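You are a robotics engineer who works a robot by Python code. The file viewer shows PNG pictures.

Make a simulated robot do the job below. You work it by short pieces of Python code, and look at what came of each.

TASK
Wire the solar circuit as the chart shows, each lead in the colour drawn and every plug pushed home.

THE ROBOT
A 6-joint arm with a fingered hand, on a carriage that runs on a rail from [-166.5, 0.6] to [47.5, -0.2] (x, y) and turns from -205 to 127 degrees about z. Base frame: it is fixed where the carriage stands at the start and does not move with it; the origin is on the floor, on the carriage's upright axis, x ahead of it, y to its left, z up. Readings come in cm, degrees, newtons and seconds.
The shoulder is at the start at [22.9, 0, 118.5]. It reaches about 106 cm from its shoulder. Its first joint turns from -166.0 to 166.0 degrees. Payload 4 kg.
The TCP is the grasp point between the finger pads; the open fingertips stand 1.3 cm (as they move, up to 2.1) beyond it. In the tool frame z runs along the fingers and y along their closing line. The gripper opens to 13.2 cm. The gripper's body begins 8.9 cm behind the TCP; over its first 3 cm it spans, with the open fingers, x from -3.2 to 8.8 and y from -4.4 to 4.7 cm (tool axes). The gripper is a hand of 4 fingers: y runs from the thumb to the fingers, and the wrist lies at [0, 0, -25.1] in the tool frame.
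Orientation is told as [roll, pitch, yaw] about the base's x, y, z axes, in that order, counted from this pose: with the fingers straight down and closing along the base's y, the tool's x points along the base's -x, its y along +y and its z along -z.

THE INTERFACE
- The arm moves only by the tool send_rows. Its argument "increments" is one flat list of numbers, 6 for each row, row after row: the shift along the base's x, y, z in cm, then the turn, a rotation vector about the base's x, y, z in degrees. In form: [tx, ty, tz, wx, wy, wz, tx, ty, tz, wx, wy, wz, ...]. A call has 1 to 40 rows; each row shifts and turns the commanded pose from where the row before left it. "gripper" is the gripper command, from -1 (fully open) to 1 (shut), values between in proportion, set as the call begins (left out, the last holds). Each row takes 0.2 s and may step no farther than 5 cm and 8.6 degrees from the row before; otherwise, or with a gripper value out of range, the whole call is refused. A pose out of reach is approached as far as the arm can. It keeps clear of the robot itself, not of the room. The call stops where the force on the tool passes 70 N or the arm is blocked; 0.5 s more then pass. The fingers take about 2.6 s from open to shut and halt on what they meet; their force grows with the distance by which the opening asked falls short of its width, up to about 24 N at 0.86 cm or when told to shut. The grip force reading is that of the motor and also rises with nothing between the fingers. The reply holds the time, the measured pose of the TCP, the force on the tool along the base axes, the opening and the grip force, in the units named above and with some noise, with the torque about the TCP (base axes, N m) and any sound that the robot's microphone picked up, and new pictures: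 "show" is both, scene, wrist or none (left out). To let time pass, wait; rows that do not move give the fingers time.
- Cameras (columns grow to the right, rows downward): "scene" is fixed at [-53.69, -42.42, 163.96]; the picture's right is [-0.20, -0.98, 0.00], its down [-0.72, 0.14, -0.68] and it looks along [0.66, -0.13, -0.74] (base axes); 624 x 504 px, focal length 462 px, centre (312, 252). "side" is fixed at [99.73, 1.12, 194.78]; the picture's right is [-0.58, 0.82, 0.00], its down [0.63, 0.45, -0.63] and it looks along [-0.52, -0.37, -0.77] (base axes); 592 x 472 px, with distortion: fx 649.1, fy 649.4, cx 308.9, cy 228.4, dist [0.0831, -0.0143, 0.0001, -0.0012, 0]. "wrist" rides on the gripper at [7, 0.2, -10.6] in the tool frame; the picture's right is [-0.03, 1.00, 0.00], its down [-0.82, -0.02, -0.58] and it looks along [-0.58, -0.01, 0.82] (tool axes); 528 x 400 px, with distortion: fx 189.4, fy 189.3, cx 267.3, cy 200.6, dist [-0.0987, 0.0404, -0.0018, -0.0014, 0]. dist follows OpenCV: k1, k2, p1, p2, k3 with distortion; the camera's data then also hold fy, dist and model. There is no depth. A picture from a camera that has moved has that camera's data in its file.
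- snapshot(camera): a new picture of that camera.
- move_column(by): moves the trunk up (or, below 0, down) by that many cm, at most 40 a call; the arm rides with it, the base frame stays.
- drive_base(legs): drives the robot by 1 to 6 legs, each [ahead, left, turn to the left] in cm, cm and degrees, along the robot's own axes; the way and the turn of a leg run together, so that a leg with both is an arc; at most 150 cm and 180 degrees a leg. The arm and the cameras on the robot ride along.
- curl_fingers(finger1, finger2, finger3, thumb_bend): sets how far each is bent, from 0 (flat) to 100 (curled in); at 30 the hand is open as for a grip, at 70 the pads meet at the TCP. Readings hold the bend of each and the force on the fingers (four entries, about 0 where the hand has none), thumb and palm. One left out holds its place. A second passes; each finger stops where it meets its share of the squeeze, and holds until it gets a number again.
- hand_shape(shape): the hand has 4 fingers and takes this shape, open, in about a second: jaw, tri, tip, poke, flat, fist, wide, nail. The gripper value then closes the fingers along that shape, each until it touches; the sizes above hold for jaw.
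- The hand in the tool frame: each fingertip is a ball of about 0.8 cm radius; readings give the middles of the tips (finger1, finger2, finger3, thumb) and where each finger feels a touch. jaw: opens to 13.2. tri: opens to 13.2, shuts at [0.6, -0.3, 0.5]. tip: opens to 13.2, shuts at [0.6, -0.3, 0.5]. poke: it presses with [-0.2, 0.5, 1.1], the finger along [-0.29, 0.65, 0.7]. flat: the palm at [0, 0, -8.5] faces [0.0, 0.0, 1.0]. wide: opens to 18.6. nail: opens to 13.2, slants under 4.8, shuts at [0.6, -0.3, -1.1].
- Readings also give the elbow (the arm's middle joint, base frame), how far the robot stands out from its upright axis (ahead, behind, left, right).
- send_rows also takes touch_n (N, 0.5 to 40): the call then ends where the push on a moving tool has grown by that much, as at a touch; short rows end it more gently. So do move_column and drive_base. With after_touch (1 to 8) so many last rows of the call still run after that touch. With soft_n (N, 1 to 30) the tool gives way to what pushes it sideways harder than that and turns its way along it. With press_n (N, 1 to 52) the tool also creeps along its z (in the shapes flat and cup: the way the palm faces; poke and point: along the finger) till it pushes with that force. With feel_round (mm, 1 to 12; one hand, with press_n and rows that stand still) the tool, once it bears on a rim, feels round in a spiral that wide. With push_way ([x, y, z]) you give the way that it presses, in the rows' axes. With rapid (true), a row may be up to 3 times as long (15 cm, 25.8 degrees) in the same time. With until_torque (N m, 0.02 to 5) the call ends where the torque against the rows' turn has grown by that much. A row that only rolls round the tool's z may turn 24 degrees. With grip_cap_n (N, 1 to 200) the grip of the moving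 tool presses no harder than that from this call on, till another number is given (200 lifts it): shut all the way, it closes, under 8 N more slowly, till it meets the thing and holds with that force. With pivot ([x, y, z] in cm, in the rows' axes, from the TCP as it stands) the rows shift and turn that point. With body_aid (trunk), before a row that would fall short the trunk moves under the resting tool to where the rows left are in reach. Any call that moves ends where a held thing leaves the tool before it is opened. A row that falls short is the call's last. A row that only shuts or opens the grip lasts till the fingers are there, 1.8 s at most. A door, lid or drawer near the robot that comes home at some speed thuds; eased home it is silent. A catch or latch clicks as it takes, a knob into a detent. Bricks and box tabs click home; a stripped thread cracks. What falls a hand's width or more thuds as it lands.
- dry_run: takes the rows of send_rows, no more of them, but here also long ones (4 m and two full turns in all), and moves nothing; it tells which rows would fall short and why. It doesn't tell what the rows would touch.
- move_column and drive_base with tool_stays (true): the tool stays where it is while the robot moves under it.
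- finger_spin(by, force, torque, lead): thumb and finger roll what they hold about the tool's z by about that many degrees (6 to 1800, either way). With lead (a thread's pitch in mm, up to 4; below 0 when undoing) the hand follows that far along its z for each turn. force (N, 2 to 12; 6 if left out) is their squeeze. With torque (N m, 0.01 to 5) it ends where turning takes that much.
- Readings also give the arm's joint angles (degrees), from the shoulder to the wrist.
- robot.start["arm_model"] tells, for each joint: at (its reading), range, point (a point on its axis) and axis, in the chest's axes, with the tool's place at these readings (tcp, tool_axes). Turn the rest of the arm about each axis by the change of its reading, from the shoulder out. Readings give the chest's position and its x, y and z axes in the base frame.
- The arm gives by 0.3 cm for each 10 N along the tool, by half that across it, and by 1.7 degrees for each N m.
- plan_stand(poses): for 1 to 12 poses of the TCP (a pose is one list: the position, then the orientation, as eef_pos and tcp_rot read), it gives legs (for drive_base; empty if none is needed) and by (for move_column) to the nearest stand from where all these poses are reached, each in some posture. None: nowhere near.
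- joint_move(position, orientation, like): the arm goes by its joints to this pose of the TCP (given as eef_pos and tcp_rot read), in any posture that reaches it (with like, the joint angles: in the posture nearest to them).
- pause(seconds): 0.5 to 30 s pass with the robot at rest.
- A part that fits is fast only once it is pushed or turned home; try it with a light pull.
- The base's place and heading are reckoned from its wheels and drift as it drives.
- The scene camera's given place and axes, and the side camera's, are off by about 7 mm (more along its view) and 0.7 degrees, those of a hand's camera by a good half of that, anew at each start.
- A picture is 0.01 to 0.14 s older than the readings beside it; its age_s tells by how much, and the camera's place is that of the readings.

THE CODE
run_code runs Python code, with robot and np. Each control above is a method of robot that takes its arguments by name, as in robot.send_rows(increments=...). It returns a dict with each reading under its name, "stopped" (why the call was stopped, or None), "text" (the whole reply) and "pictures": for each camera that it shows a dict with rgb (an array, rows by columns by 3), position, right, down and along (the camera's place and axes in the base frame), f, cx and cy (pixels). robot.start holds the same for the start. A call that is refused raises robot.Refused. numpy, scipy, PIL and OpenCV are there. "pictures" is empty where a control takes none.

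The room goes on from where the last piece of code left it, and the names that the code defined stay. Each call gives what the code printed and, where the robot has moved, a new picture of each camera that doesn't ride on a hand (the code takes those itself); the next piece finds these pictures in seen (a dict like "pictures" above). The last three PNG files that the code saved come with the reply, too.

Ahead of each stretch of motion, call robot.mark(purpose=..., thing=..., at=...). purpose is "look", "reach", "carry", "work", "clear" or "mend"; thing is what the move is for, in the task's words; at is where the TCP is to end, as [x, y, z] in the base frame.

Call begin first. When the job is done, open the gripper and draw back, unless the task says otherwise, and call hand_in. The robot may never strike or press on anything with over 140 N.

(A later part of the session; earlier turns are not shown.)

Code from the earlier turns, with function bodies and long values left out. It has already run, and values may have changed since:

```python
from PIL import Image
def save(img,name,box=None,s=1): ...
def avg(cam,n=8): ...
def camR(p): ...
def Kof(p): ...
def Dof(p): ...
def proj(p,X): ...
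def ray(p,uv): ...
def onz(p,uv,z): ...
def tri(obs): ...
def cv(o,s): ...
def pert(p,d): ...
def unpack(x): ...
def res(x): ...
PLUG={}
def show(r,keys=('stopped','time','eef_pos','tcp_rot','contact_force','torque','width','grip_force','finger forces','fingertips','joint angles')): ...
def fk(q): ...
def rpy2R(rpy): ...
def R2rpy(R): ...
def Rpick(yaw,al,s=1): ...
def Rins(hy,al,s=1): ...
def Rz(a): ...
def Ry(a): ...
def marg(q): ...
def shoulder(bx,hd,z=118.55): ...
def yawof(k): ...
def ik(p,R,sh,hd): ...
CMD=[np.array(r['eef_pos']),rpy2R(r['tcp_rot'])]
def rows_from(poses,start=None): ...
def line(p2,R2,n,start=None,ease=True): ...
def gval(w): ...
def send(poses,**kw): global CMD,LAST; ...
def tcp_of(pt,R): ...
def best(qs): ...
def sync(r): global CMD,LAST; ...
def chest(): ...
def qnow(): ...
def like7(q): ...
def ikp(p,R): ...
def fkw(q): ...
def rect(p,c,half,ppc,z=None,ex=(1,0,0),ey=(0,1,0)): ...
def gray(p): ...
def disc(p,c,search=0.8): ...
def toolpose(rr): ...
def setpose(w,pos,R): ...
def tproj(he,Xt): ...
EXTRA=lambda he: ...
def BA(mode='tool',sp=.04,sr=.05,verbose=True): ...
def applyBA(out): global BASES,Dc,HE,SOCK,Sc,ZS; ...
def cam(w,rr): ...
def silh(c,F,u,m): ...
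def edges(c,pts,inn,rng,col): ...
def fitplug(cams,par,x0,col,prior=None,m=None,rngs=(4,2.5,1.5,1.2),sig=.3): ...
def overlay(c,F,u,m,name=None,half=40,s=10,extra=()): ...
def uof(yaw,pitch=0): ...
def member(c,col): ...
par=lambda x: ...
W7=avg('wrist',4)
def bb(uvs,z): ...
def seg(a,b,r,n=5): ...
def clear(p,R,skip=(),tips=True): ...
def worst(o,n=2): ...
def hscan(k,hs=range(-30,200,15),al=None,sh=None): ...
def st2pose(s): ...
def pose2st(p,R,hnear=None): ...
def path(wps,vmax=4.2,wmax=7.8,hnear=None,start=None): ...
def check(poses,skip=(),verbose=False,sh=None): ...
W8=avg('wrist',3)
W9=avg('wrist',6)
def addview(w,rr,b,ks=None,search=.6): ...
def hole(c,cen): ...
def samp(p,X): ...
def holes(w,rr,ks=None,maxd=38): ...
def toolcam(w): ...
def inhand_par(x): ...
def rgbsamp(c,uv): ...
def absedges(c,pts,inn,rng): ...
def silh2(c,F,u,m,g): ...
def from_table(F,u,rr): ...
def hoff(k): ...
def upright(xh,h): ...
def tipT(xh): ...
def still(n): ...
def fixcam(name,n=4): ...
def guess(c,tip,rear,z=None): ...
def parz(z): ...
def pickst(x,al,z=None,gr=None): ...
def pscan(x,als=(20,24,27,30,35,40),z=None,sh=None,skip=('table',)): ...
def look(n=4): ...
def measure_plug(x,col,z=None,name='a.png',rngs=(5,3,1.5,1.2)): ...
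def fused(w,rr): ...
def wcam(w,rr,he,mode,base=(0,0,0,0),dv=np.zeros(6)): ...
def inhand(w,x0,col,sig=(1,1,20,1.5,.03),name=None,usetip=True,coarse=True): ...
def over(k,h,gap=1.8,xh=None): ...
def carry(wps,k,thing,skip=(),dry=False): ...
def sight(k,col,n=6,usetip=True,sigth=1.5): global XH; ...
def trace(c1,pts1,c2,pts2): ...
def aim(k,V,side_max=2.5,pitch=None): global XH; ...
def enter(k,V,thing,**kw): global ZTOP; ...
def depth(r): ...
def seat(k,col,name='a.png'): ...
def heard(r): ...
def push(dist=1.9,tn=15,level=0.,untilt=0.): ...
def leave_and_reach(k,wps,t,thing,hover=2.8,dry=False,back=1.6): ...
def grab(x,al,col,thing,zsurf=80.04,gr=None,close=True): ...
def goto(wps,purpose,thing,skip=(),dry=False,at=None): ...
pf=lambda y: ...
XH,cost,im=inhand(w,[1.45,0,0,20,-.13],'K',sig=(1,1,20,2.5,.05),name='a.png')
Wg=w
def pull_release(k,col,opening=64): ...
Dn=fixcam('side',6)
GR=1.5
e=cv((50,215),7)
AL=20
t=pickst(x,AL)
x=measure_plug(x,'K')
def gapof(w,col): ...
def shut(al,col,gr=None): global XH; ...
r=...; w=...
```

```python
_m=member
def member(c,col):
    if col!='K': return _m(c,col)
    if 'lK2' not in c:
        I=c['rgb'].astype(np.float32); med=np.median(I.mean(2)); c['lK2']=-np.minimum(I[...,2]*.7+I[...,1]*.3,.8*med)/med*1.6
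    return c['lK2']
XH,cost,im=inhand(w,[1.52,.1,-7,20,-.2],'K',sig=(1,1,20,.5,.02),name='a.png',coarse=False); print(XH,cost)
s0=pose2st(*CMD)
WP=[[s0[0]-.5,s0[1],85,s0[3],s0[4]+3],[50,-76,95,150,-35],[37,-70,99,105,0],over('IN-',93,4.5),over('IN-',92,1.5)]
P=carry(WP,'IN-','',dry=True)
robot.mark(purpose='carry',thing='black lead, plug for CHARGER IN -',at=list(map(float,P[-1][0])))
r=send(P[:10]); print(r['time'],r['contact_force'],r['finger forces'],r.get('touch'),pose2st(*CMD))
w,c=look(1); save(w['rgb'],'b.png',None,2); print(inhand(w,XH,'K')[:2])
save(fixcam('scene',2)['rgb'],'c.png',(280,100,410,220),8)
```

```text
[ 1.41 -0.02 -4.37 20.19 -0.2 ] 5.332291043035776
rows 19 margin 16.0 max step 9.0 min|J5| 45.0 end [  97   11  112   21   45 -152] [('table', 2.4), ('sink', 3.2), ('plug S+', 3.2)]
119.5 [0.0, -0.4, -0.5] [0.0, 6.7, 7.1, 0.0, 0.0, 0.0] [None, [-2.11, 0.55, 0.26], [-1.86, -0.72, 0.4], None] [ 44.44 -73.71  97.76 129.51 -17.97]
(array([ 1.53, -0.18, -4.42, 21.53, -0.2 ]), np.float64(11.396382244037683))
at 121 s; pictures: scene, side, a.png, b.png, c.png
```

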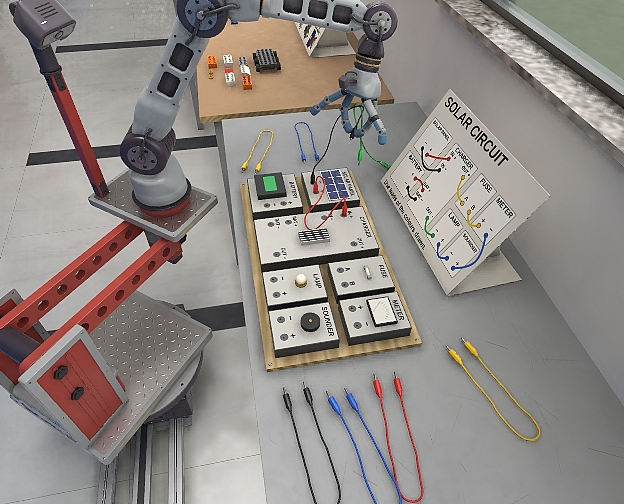

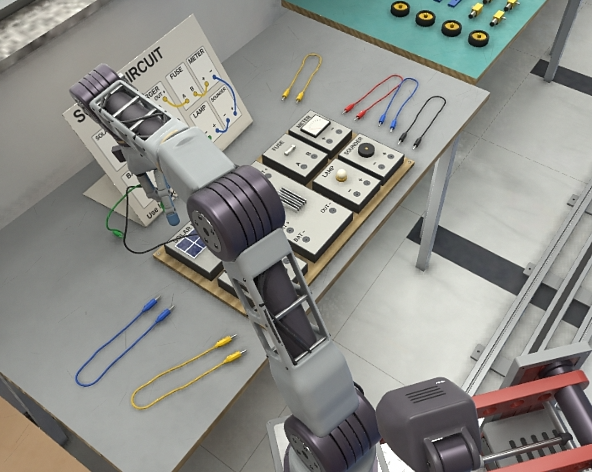

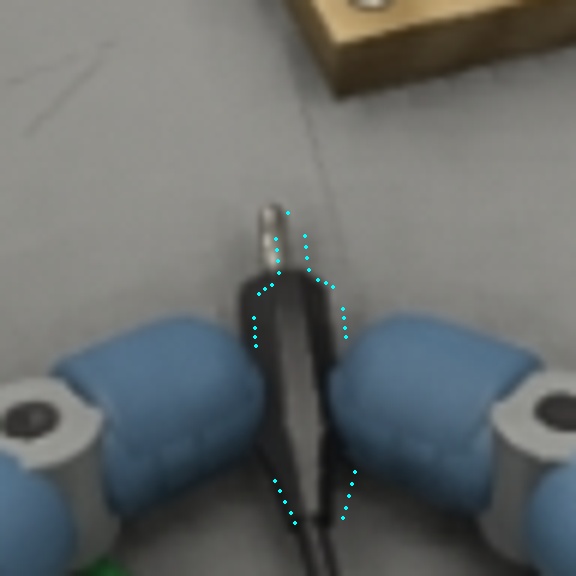

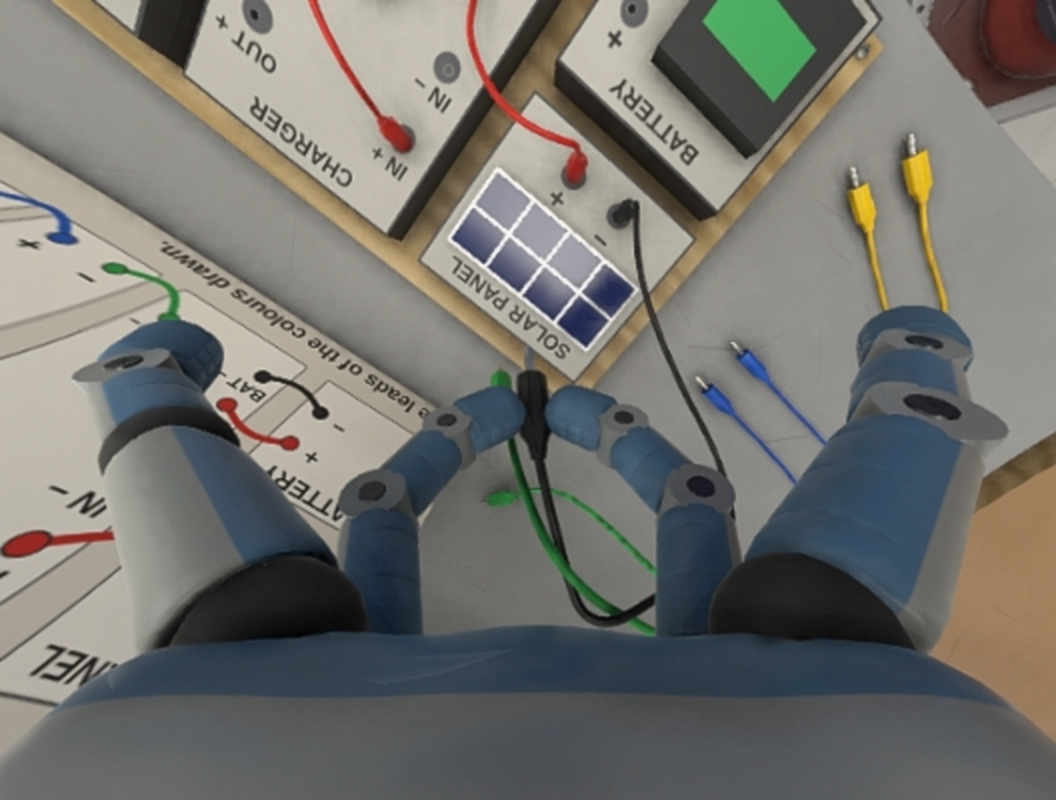

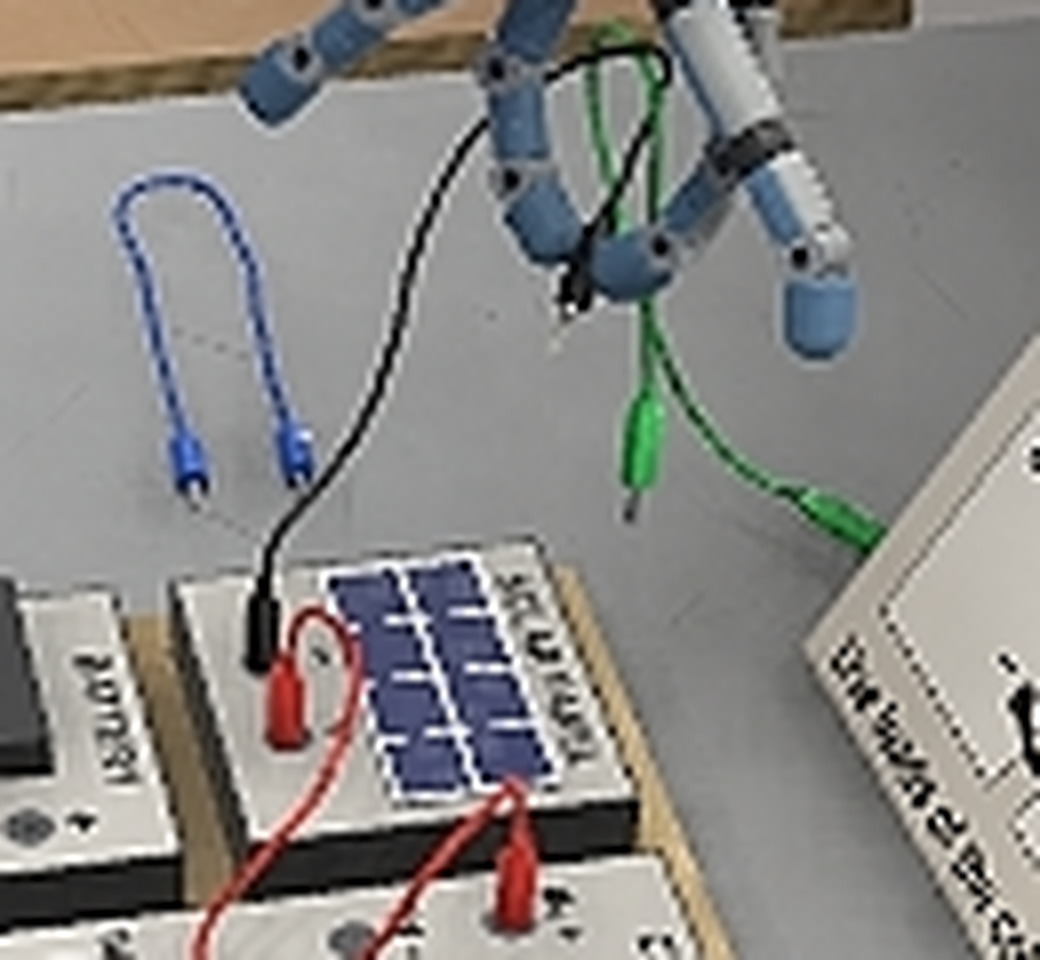

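```python
r=send(P[10:]+[P[-1]]); print(r['time'],r['stopped'],r['contact_force'],r['finger forces'],r['fingertips'][1:3],r.get('touch'))
XH=np.array([1.53,-.1,-5,21,-.2])
V=sight('IN-','K',n=1,sigth=2)
```

```text
122.9 None [-0.6, -0.1, -0.1] [0.1, 6.0, 6.9, 0.0, 0.0, 0.1] [[-1.77, 0.94, 0.26], [-1.84, -1.05, 0.37]] [None, [-2.06, 0.34, 0.45], [-2.03, -0.61, 0.38], None]
in hand [ 1.53 -0.1  -5.   21.   -0.2 ] -> [ 1.46 -0.15 -2.69 19.97 -0.21] 8.1 disc None
at 124 s; pictures: scene, side, a.png, b.png
```

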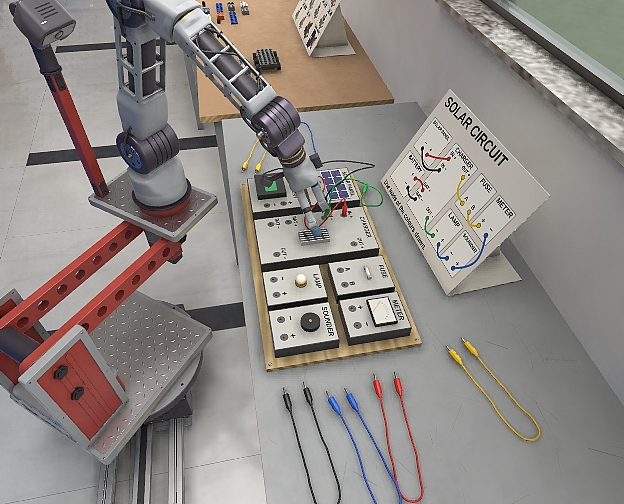

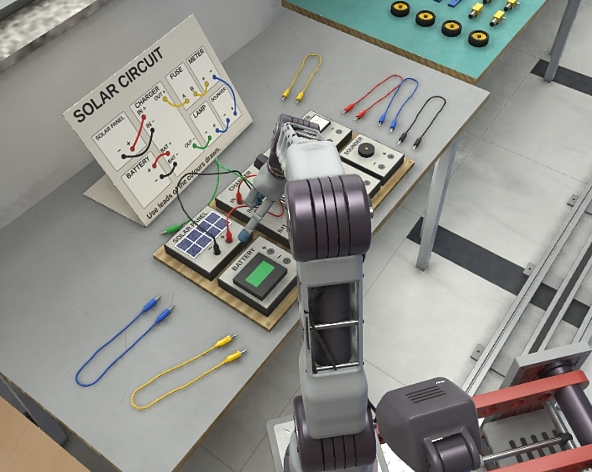

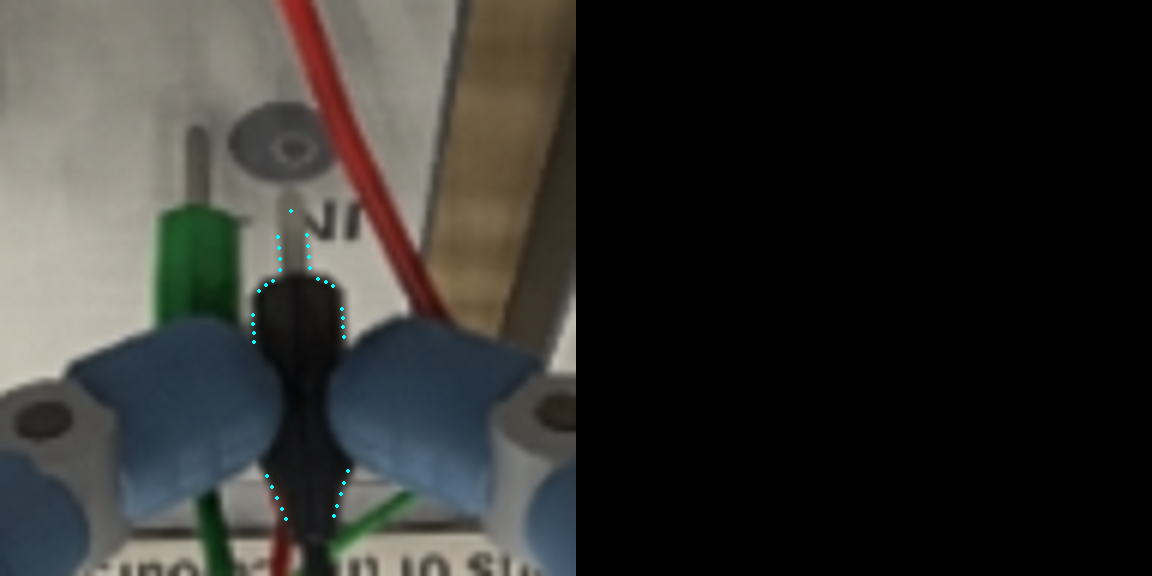

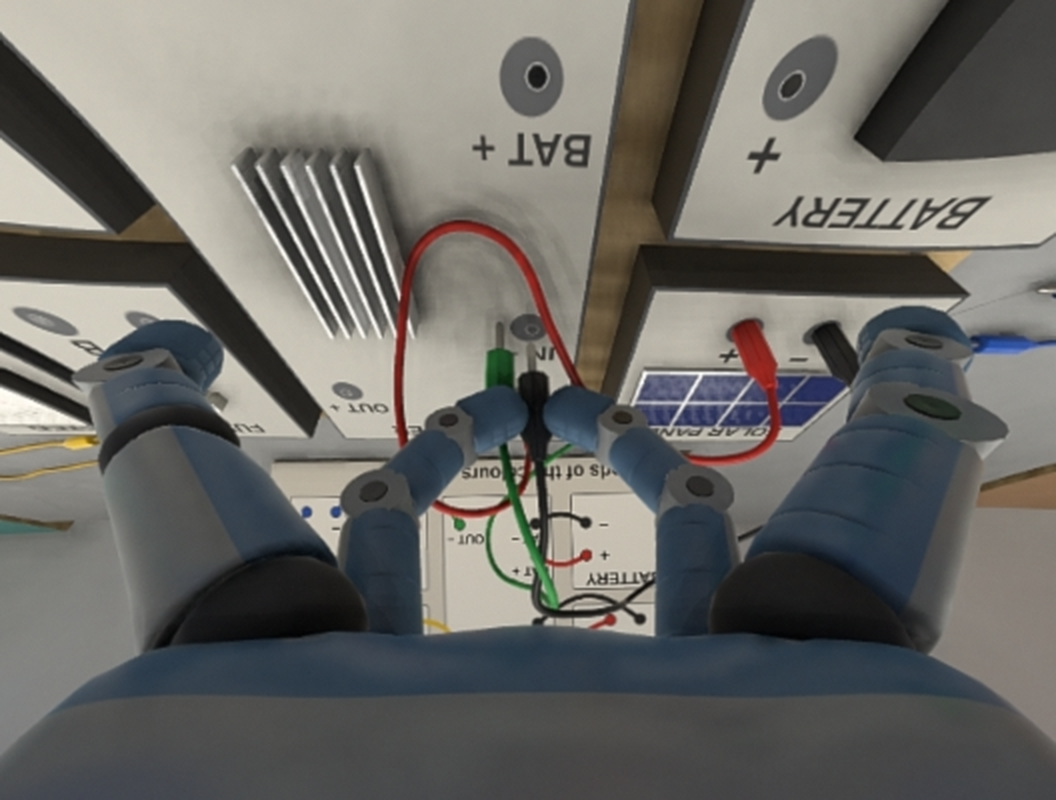

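```python
s=robot.snapshot(camera='wrist'); w=s['pictures']['wrist']; print(s['taken'])
save(w['rgb'],'a.png',(190,130,350,320),5)
save(seen['scene']['rgb'],'b.png',(280,140,410,260),8)
save(seen['side']['rgb'],'c.png',(150,140,290,270),7)
```

```text
at 126 s; pictures: a.png, b.png, c.png
```

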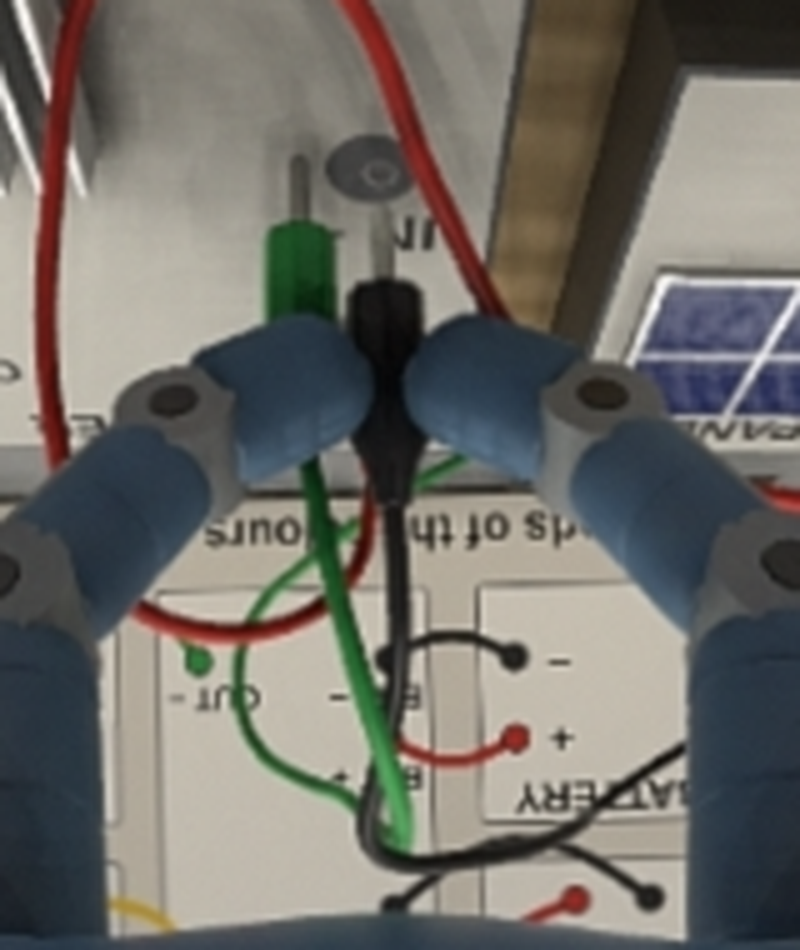

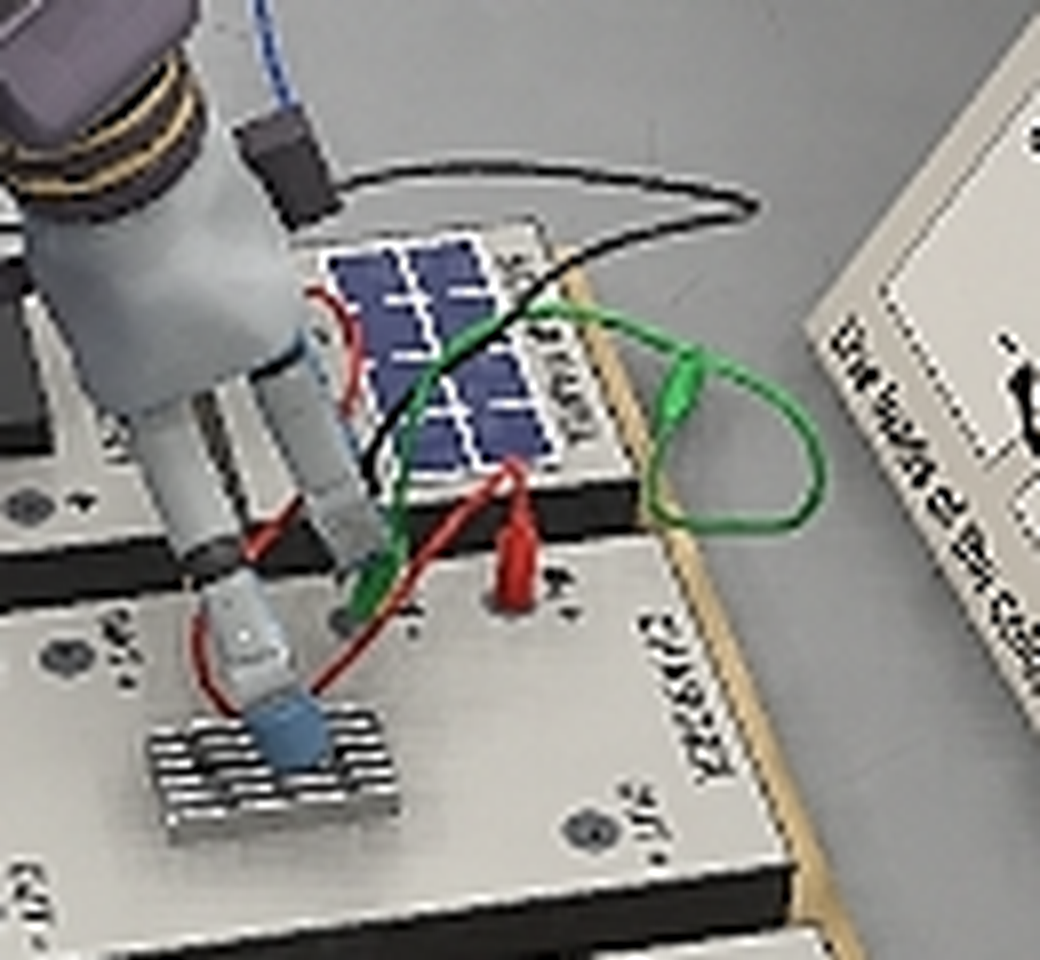

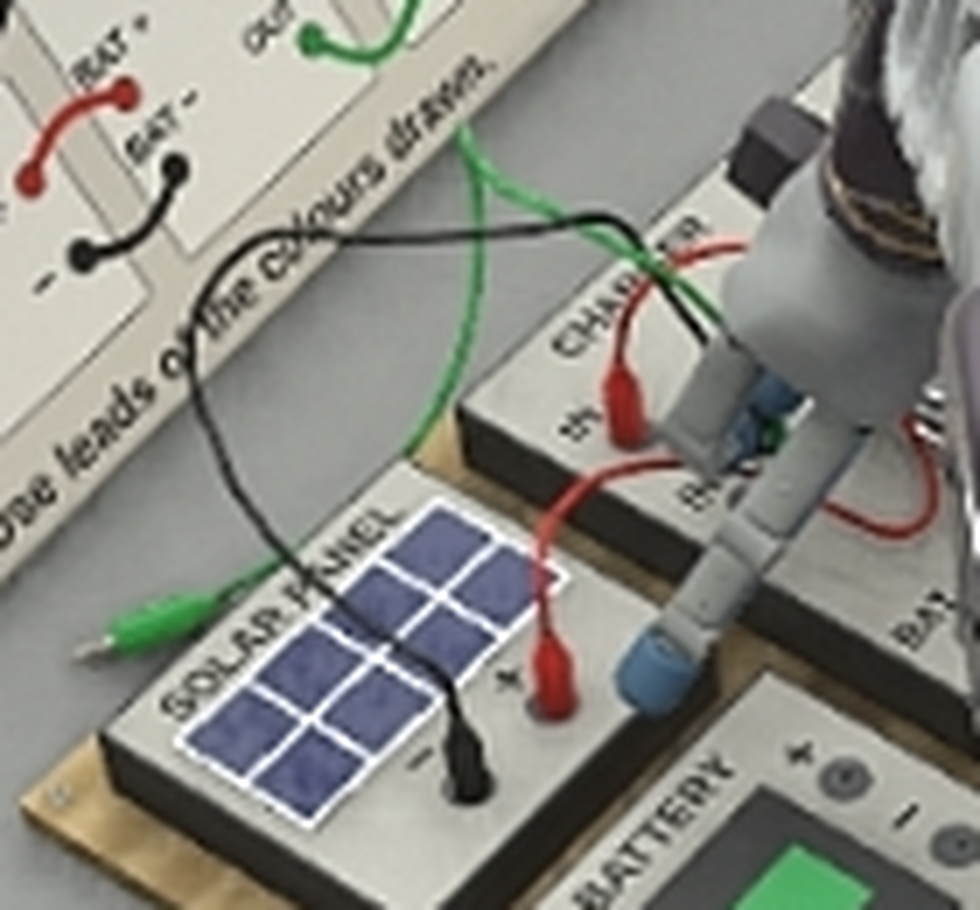

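```python
Q=P[::-1][2::2]
if Q[-1] is not P[0]: Q=Q+[P[0]]
n=len(Q); Q=[(p+np.array([8,-2.5,0])*min(1,max(0,(i-1)/(n-3)))+[0,0,-.6*(i==n-1)],R) for i,(p,R) in enumerate(Q)]
robot.mark(purpose='mend',thing='black plug, slipping and hooked to the green lead',at=list(map(float,Q[-1][0])))
r=send(Q+[Q[-1]],rapid=True); print(r['text']); print(pose2st(*toolpose(r)))
w=robot.snapshot(camera='wrist')['pictures']['wrist']; save(w['rgb'],'a.png',None,2)
```

```text
time: 129.3
eef_pos: [63.86, -80.63, 84.1]
tcp_rot: [-0.7, 69.2, -18.7]
contact_force: [-0.7, 0.3, 0.3]
torque: [-0.01, 0.02, 0.0]
width: 18.79
grip_force: 6.1
shape: fingers
bend: [2.0, 71.0, 70.0, 0.0]
finger forces: [0.1, 5.8, 5.8, 0.0, 0.1, 0.0]
fingertips: [[1.84, 10.15, -1.28], [-1.75, 0.89, 0.2], [-1.84, -1.05, 0.37], [1.82, -10.0, -1.4]]
touch: [-, [-2.07, 0.31, 0.42], [-2.04, -0.53, 0.43], -]
joint angles: [30.6, 55.6, 0.0, 65.9, -51.1, 107.5, -134.9]
elbow: [74.72, -55.62, 109.07]
joints allow a turn about the tool's z of: [300.0, -30.0]
trunk travel left (down, up): [-20.0, 42.8]
robot x, y, heading: [37.89, -0.5, -39.8]
stands out: [98.8, 183.1, 30.9, 155.6]
chest position: [62.44, -20.72, 88.59]
chest axes: [[0.7662, -0.6426, 0.0], [0.6426, 0.7662, 0.0], [0.0, 0.0, 1.0]]
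[ 63.99 -80.68  82.23 161.95 -69.2 ]
at 129 s; pictures: scene, side, a.png
```

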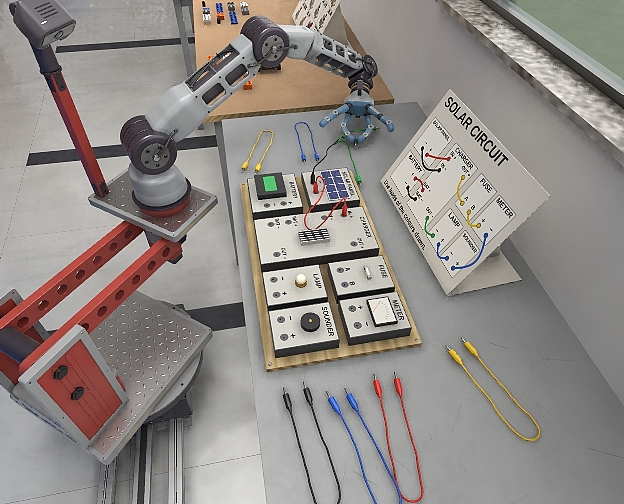

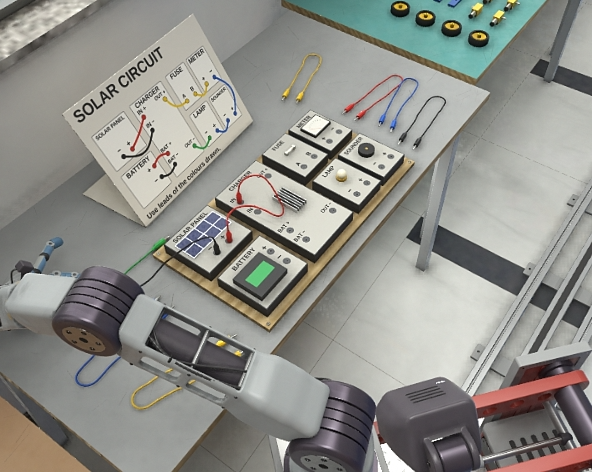

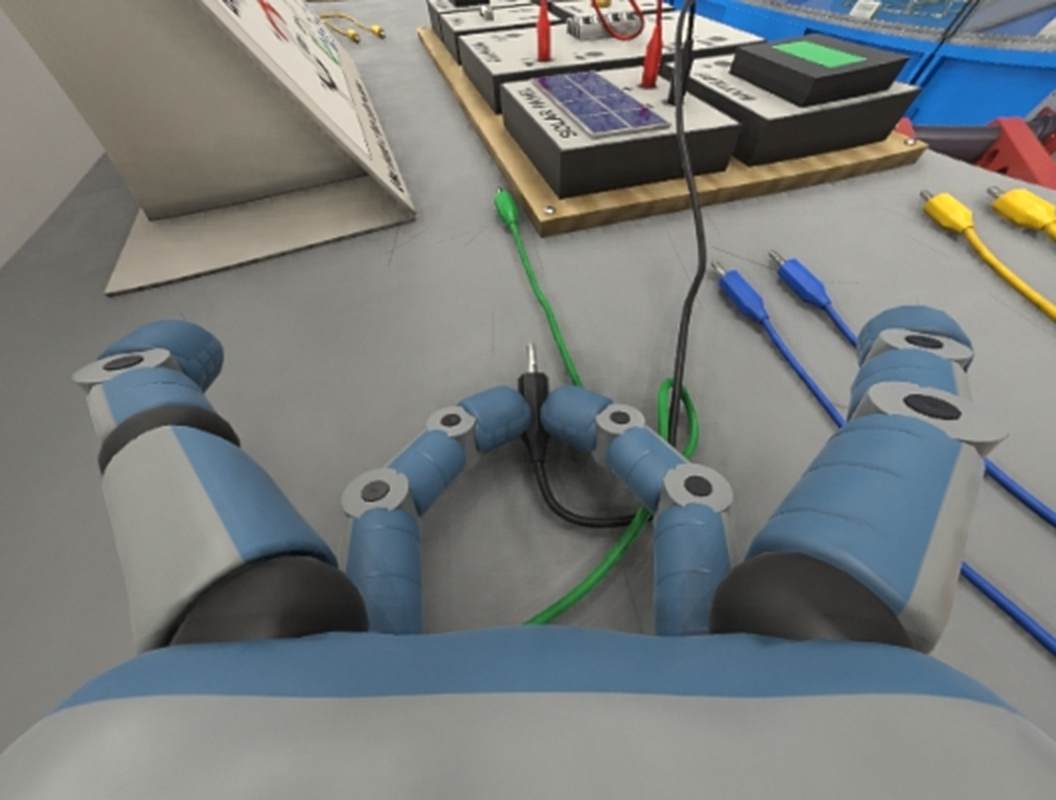

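```python
r=send([(CMD[0]-[0,0,h],CMD[1]) for h in(.4,.75,1.0,1.2)],touch_n=2); show(r,('stopped','contact_force','finger forces'))
r=sync(robot.curl_fingers(finger2=63,finger3=63))
s0=pose2st(*CMD)
P=goto([[s0[0],s0[1],86,s0[3],s0[4]+2],[s0[0]-1,s0[1]+2,92,s0[3]-2,-55]],'mend','green lead hooked on the black cable')
w,c=look(4); Wt,ct=w,c; save(w['rgb'],'a.png',None,2)
Sn=fixcam('scene',6); save(Sn['rgb'],'b.png',(290,100,410,200),9)
```

```text
{'stopped': "stopped in row 4: the force on the tool changed by as much as was asked; the commanded pose now lies on the row's line, as far along as the tool got", 'contact_force': [-0.1, 0.0, 2.2], 'finger forces': [0.0, 6.3, 6.2, 0.1, 0.1, 0.0]}
rows 4 margin 7.0 max step 6.0 min|J5| 105.0 end [  34   41   70  -43  105 -141] [('table', 3.2), ('chart', 13.1), ('board', 16.3)]
{'time': 133.2, 'stopped': None, 'contact_force': [0.1, -0.8, -0.4], 'grip_force': 0.1, 'joint angles': [33.8, 41.6, 0.0, 68.9, -43.0, 104.8, -141.3]}
at 133 s; pictures: scene, side, a.png, b.png
```

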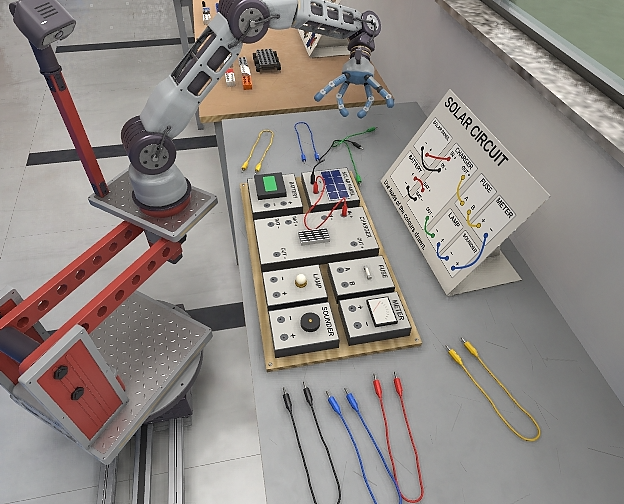

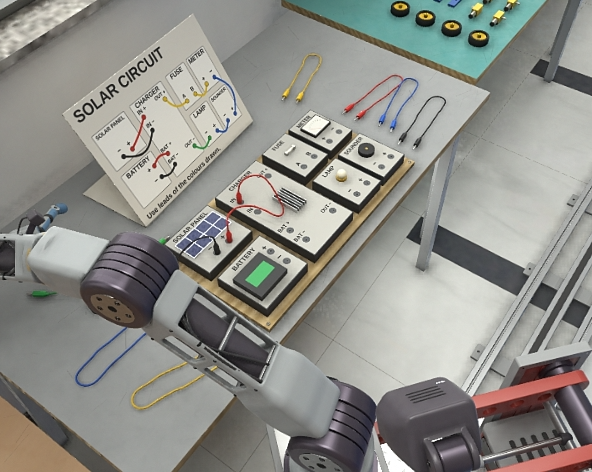

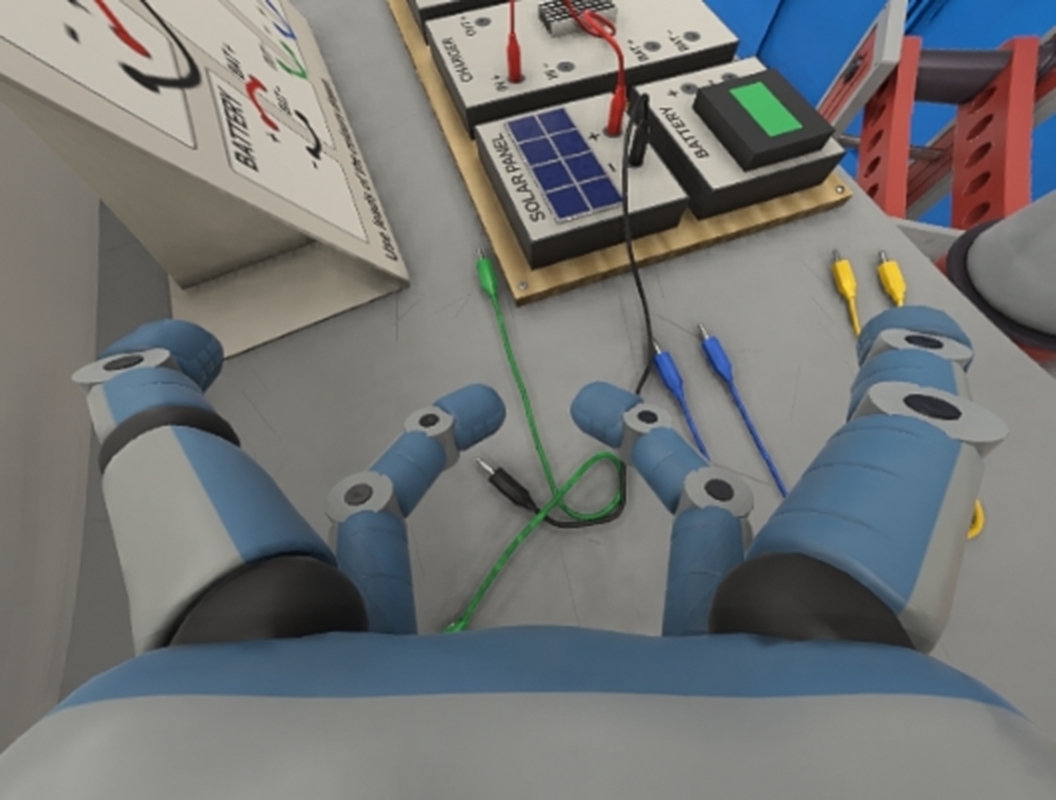

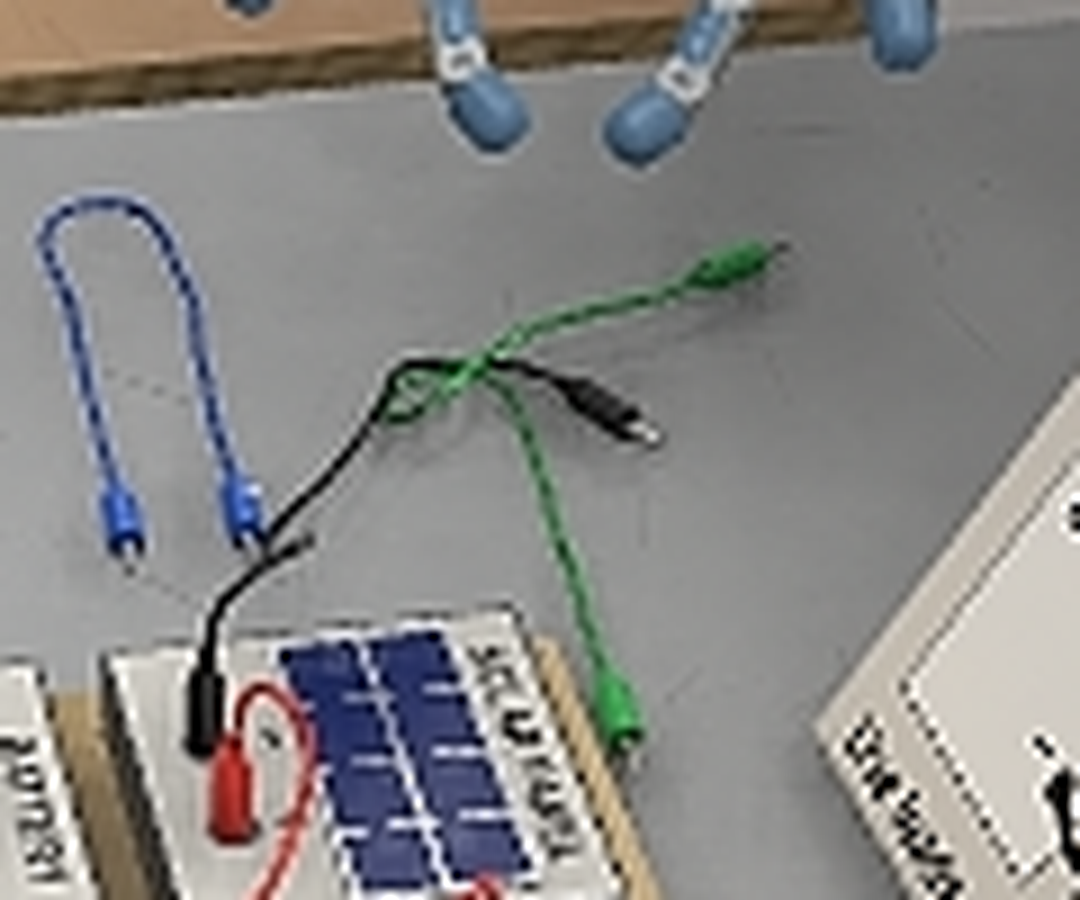

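```python
w,c=look(10); Wt,ct=w,c
save(w['rgb'],'a.png',(230,205,340,285),10)
Sn=fixcam('scene',10); save(Sn['rgb'],'b.png',(322,122,382,156),18)
Dn=fixcam('side',6); save(Dn['rgb'],'c.png',(0,220,190,340),6)
```

```text
at 133 s; pictures: a.png, b.png, c.png
```

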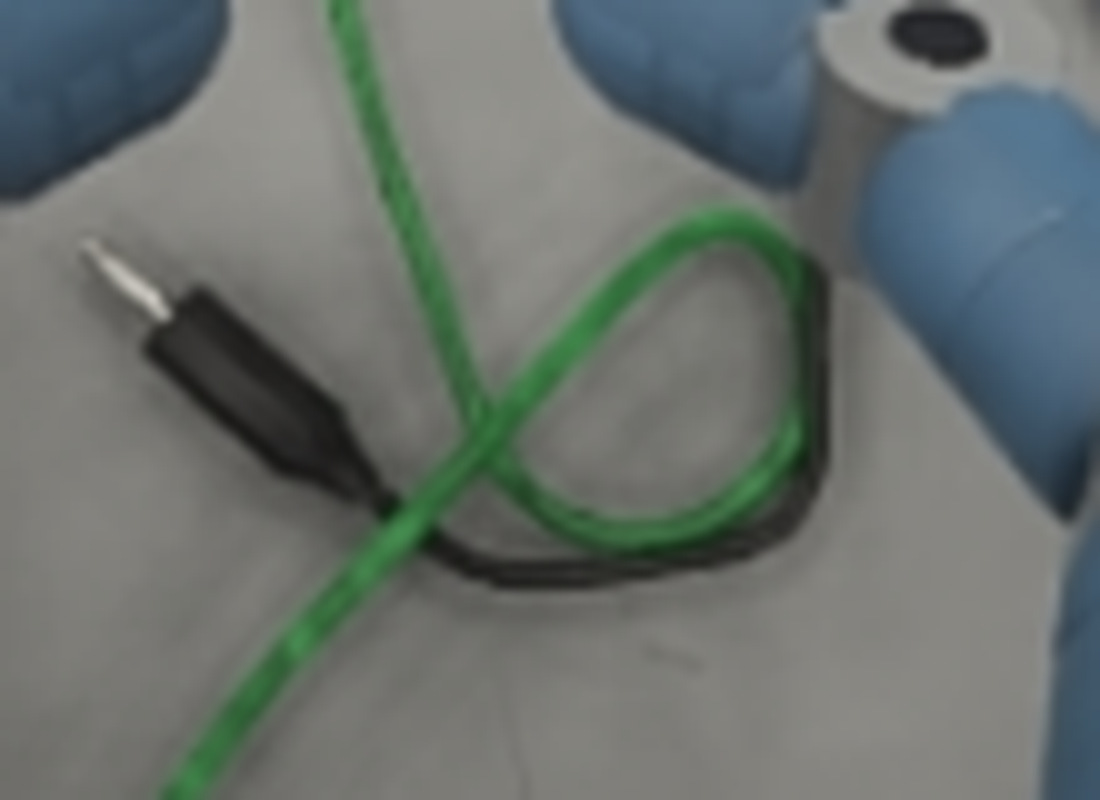

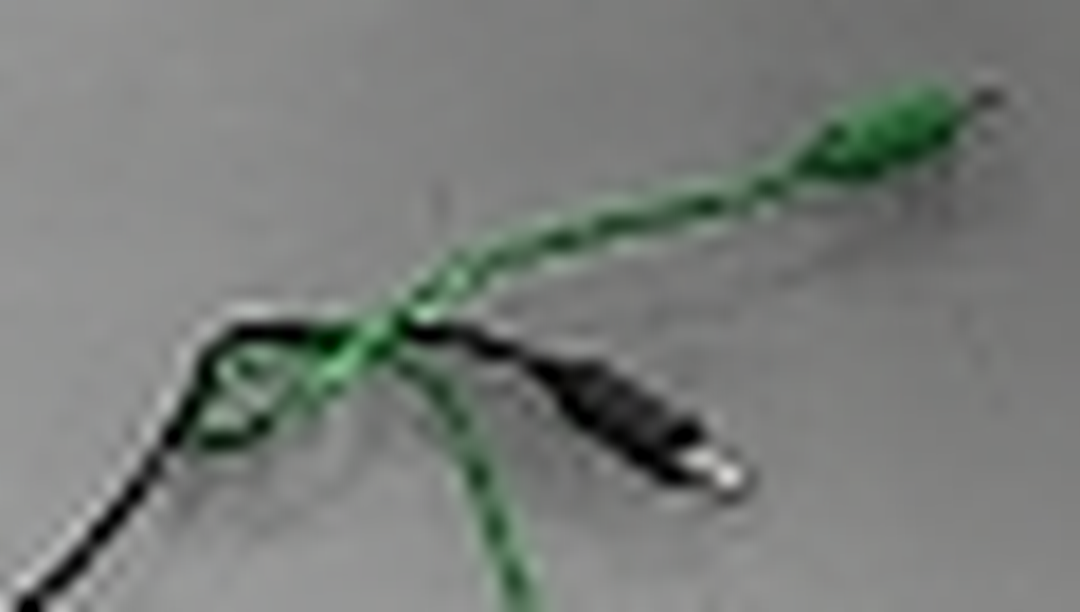

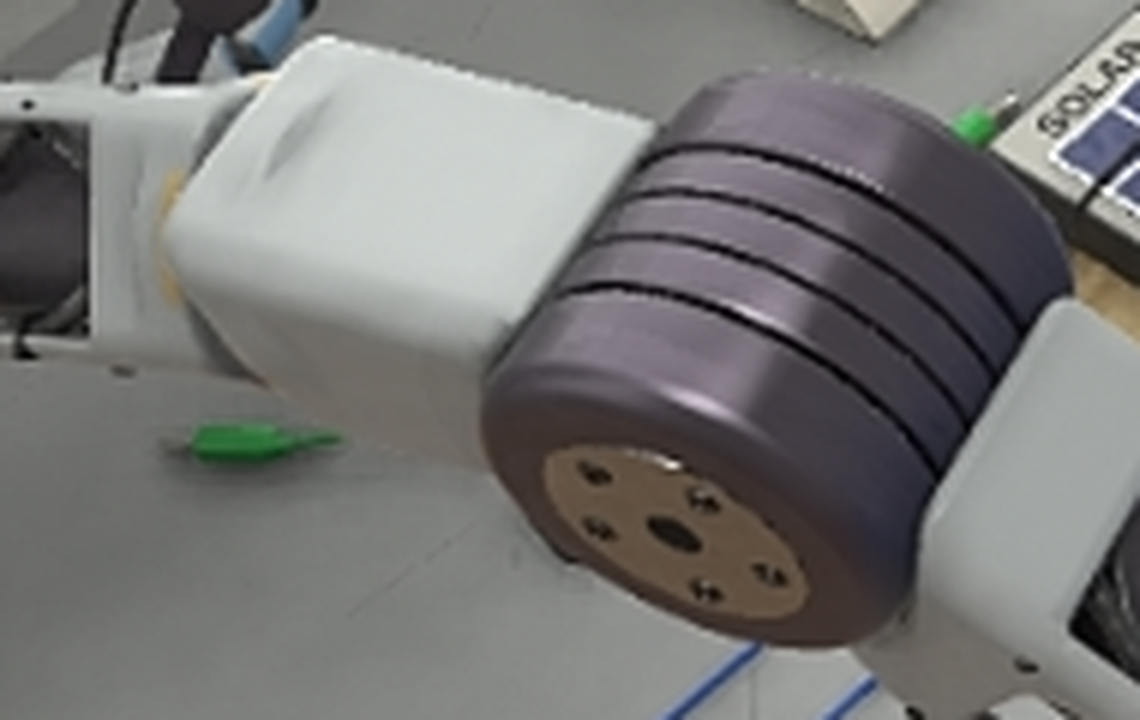

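```python
a=cv((322,122),18); b=cv((0,220),6); h=cv((0,0),2); z_=cv((230,205),10)
G1t=tri([(Sn,a(1000,97)),(Dn,b(163,447))]); G1r=tri([(Sn,a(790,180)),(Dn,b(322,440))]); print(G1t,G1r,tri([(Sn,a(800,175)),(ct,h(464,622))]))
print('K2',tri([(Sn,a(745,487)),(ct,z_(88,243))]),tri([(Sn,a(535,362)),(ct,z_(370,495))]))
print('G2',tri([(Sn,cv((290,100),9)(633,770)),(ct,h(481,249))]),tri([(Sn,cv((290,100),9)(603,672)),(ct,h(493,297))]))
print('green strand',trace(ct,[z_(*p) for p in[(180,795),(300,650),(410,525),(490,435),(600,305),(730,225)]],Sn,[a(*p) for p in[(790,180),(600,228),(470,270),(380,340),(300,400),(230,440),(200,435)]]))
print('black',trace(ct,[z_(*p) for p in[(430,545),(520,575),(680,560),(800,510),(820,400)]],Sn,[a(*p) for p in[(535,362),(440,330),(330,330),(240,332),(205,370),(170,440)]]))
```

```text
(array([ 71.96, -90.53,  80.27]), [0.11681353412919569, 0.11681353412922299]) (array([ 68.92, -85.7 ,  81.07]), [0.061238083964432394, 0.06123808396447929]) (array([ 69.66, -86.21,  80.69]), [0.026212176463904256, 0.026212176463884174])
K2 (array([ 60.59, -82.5 ,  80.75]), [0.1101896293186884, 0.11018962931868846]) (array([ 64.95, -80.07,  80.65]), [0.012389832756135909, 0.012389832756127598])
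G2 (array([ 43.98, -76.94,  80.64]), [0.1128550391118248, 0.11285503911181947]) (array([ 48.91, -77.42,  80.62]), [0.012560834431551784, 0.012560834431569514])
green strand [[ 67.46 -83.37  81.78   0.03]
 [ 66.43 -81.46  82.2    0.  ]
 [ 65.56 -79.79  82.45   0.03]
 [ 64.94 -78.51  82.46   0.01]
 [ 63.91 -76.62  81.9    0.02]
 [ 63.44 -74.44  80.87   0.  ]]
black [[ 65.79 -79.56  80.45   0.01]
 [ 66.55 -78.62  80.42   0.02]
 [ 67.11 -76.66  80.28   0.  ]
 [ 67.11 -74.88  79.83   0.  ]
 [ 65.88 -73.9   79.24   0.01]]
at 133 s; pictures: none, as the robot has not moved
```

```python
x=np.array([PLUG['pY1'][0][0]+.5+1.47,PLUG['pY1'][0][1]-.63,157.]); x,s=fitplug([ct],par,x,'Y'); print(x,s.cost)
AL=20; GR=1.5; t=pickst(x,AL); pscan(x,(20,))
P=goto([[61,-62,93,158,-60],[t[0],t[1],88,t[3],t[4]+2],[t[0],t[1],t[2]+2.8,t[3],t[4]]],'reach','first plug of the yellow lead',at=st2pose(t)[0])
x=measure_plug(x,'Y'); w,c=look(2); save(w['rgb'],'b.png',None,2)
GR=1.3; hscan('FA',range(0,121,15),al=21); hscan('O+',range(0,121,15),al=21); GR=1.5
```

```text
[ 57.55 -45.46 158.04] 6.492589166058693
20 [[22, 25, 134, -37, 86, -103], [22, 25, 134, 143, -86, 77]] [('board', 5.4), ('modules', 6.1), ('battery', 7.4)]
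rows 11 margin 11.0 max step 8.0 min|J5| 90.0 end [  22   22  134  -37   90 -106] [('table', 3.6), ('modules', 6.9), ('board', 7.3)]
{'time': 135.9, 'stopped': None, 'contact_force': [0.2, -0.7, 0.3], 'grip_force': 0.1, 'joint angles': [22.2, 21.7, 0.0, 133.5, -37.2, 89.5, -106.0]}
plug [ 57.64 -45.66 157.61] cost 9.7
FA 0 [ 93  28  92 -21  47 -31] [('fuse', 1.3), ('lamp', 3.6)]
FA 15 [ 96  26  95 -16  41 -50] [('lamp', 1.3), ('fuse', 1.8)]
FA 30 [ 98  25  97  -7  38 -73] [('lamp', -0.8), ('fuse', 2.5)]
FA 45 [101  25  98   4  37 -98] [('lamp', -0.5), ('sink', 3.0)]
FA 60 [ 104   26   96   13   40 -123] [('sink', 1.0), ('lamp', 1.1)]
FA 75 [ 106   27   93   19   45 -143] [('sink', -0.5), ('sounder', 1.5)]
FA 90 [ 108   30   88   23   52 -161] [('sink', -0.5), ('sounder', 2.5)]
FA 105 [ 109   33   83   23   60 -175] [('sink', -0.2), ('meter', 3.5)]
FA 120 [110  37  76  23  68 172] [('meter', 0.8), ('sink', 1.8)]
O+ 0 [ 84  27  93 -23  50 -21] [('sink', -0.5), ('plug IN+', 2.9)]
O+ 15 [ 86  25  97 -19  43 -39] [('sink', -0.1), ('plug IN+', 3.6)]
O+ 30 [ 89  23 100 -12  38 -60] [('plug IN+', 2.1), ('sink', 2.3)]
O+ 45 [ 92  22 101  -2  36 -85] [('plug IN+', 0.3), ('sink', 3.9)]
O+ 60 [  95   23  100    9   37 -111] [('plug IN+', -1.2), ('lamp', 3.9)]
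O+ 75 [  98   24   98   17   41 -134] [('plug IN+', -0.0), ('fuse', 3.6)]
O+ 90 [ 100   26   95   22   47 -153] [('plug IN+', 2.6), ('fuse', 3.0)]
O+ 105 [ 101   29   89   24   55 -169] [('fuse', 0.4), ('sink', 2.2)]
O+ 120 [102  33  83  24  63 177] [('fuse', -0.0), ('sink', 0.5)]
at 136 s; pictures: scene, side, a.png, b.png
```

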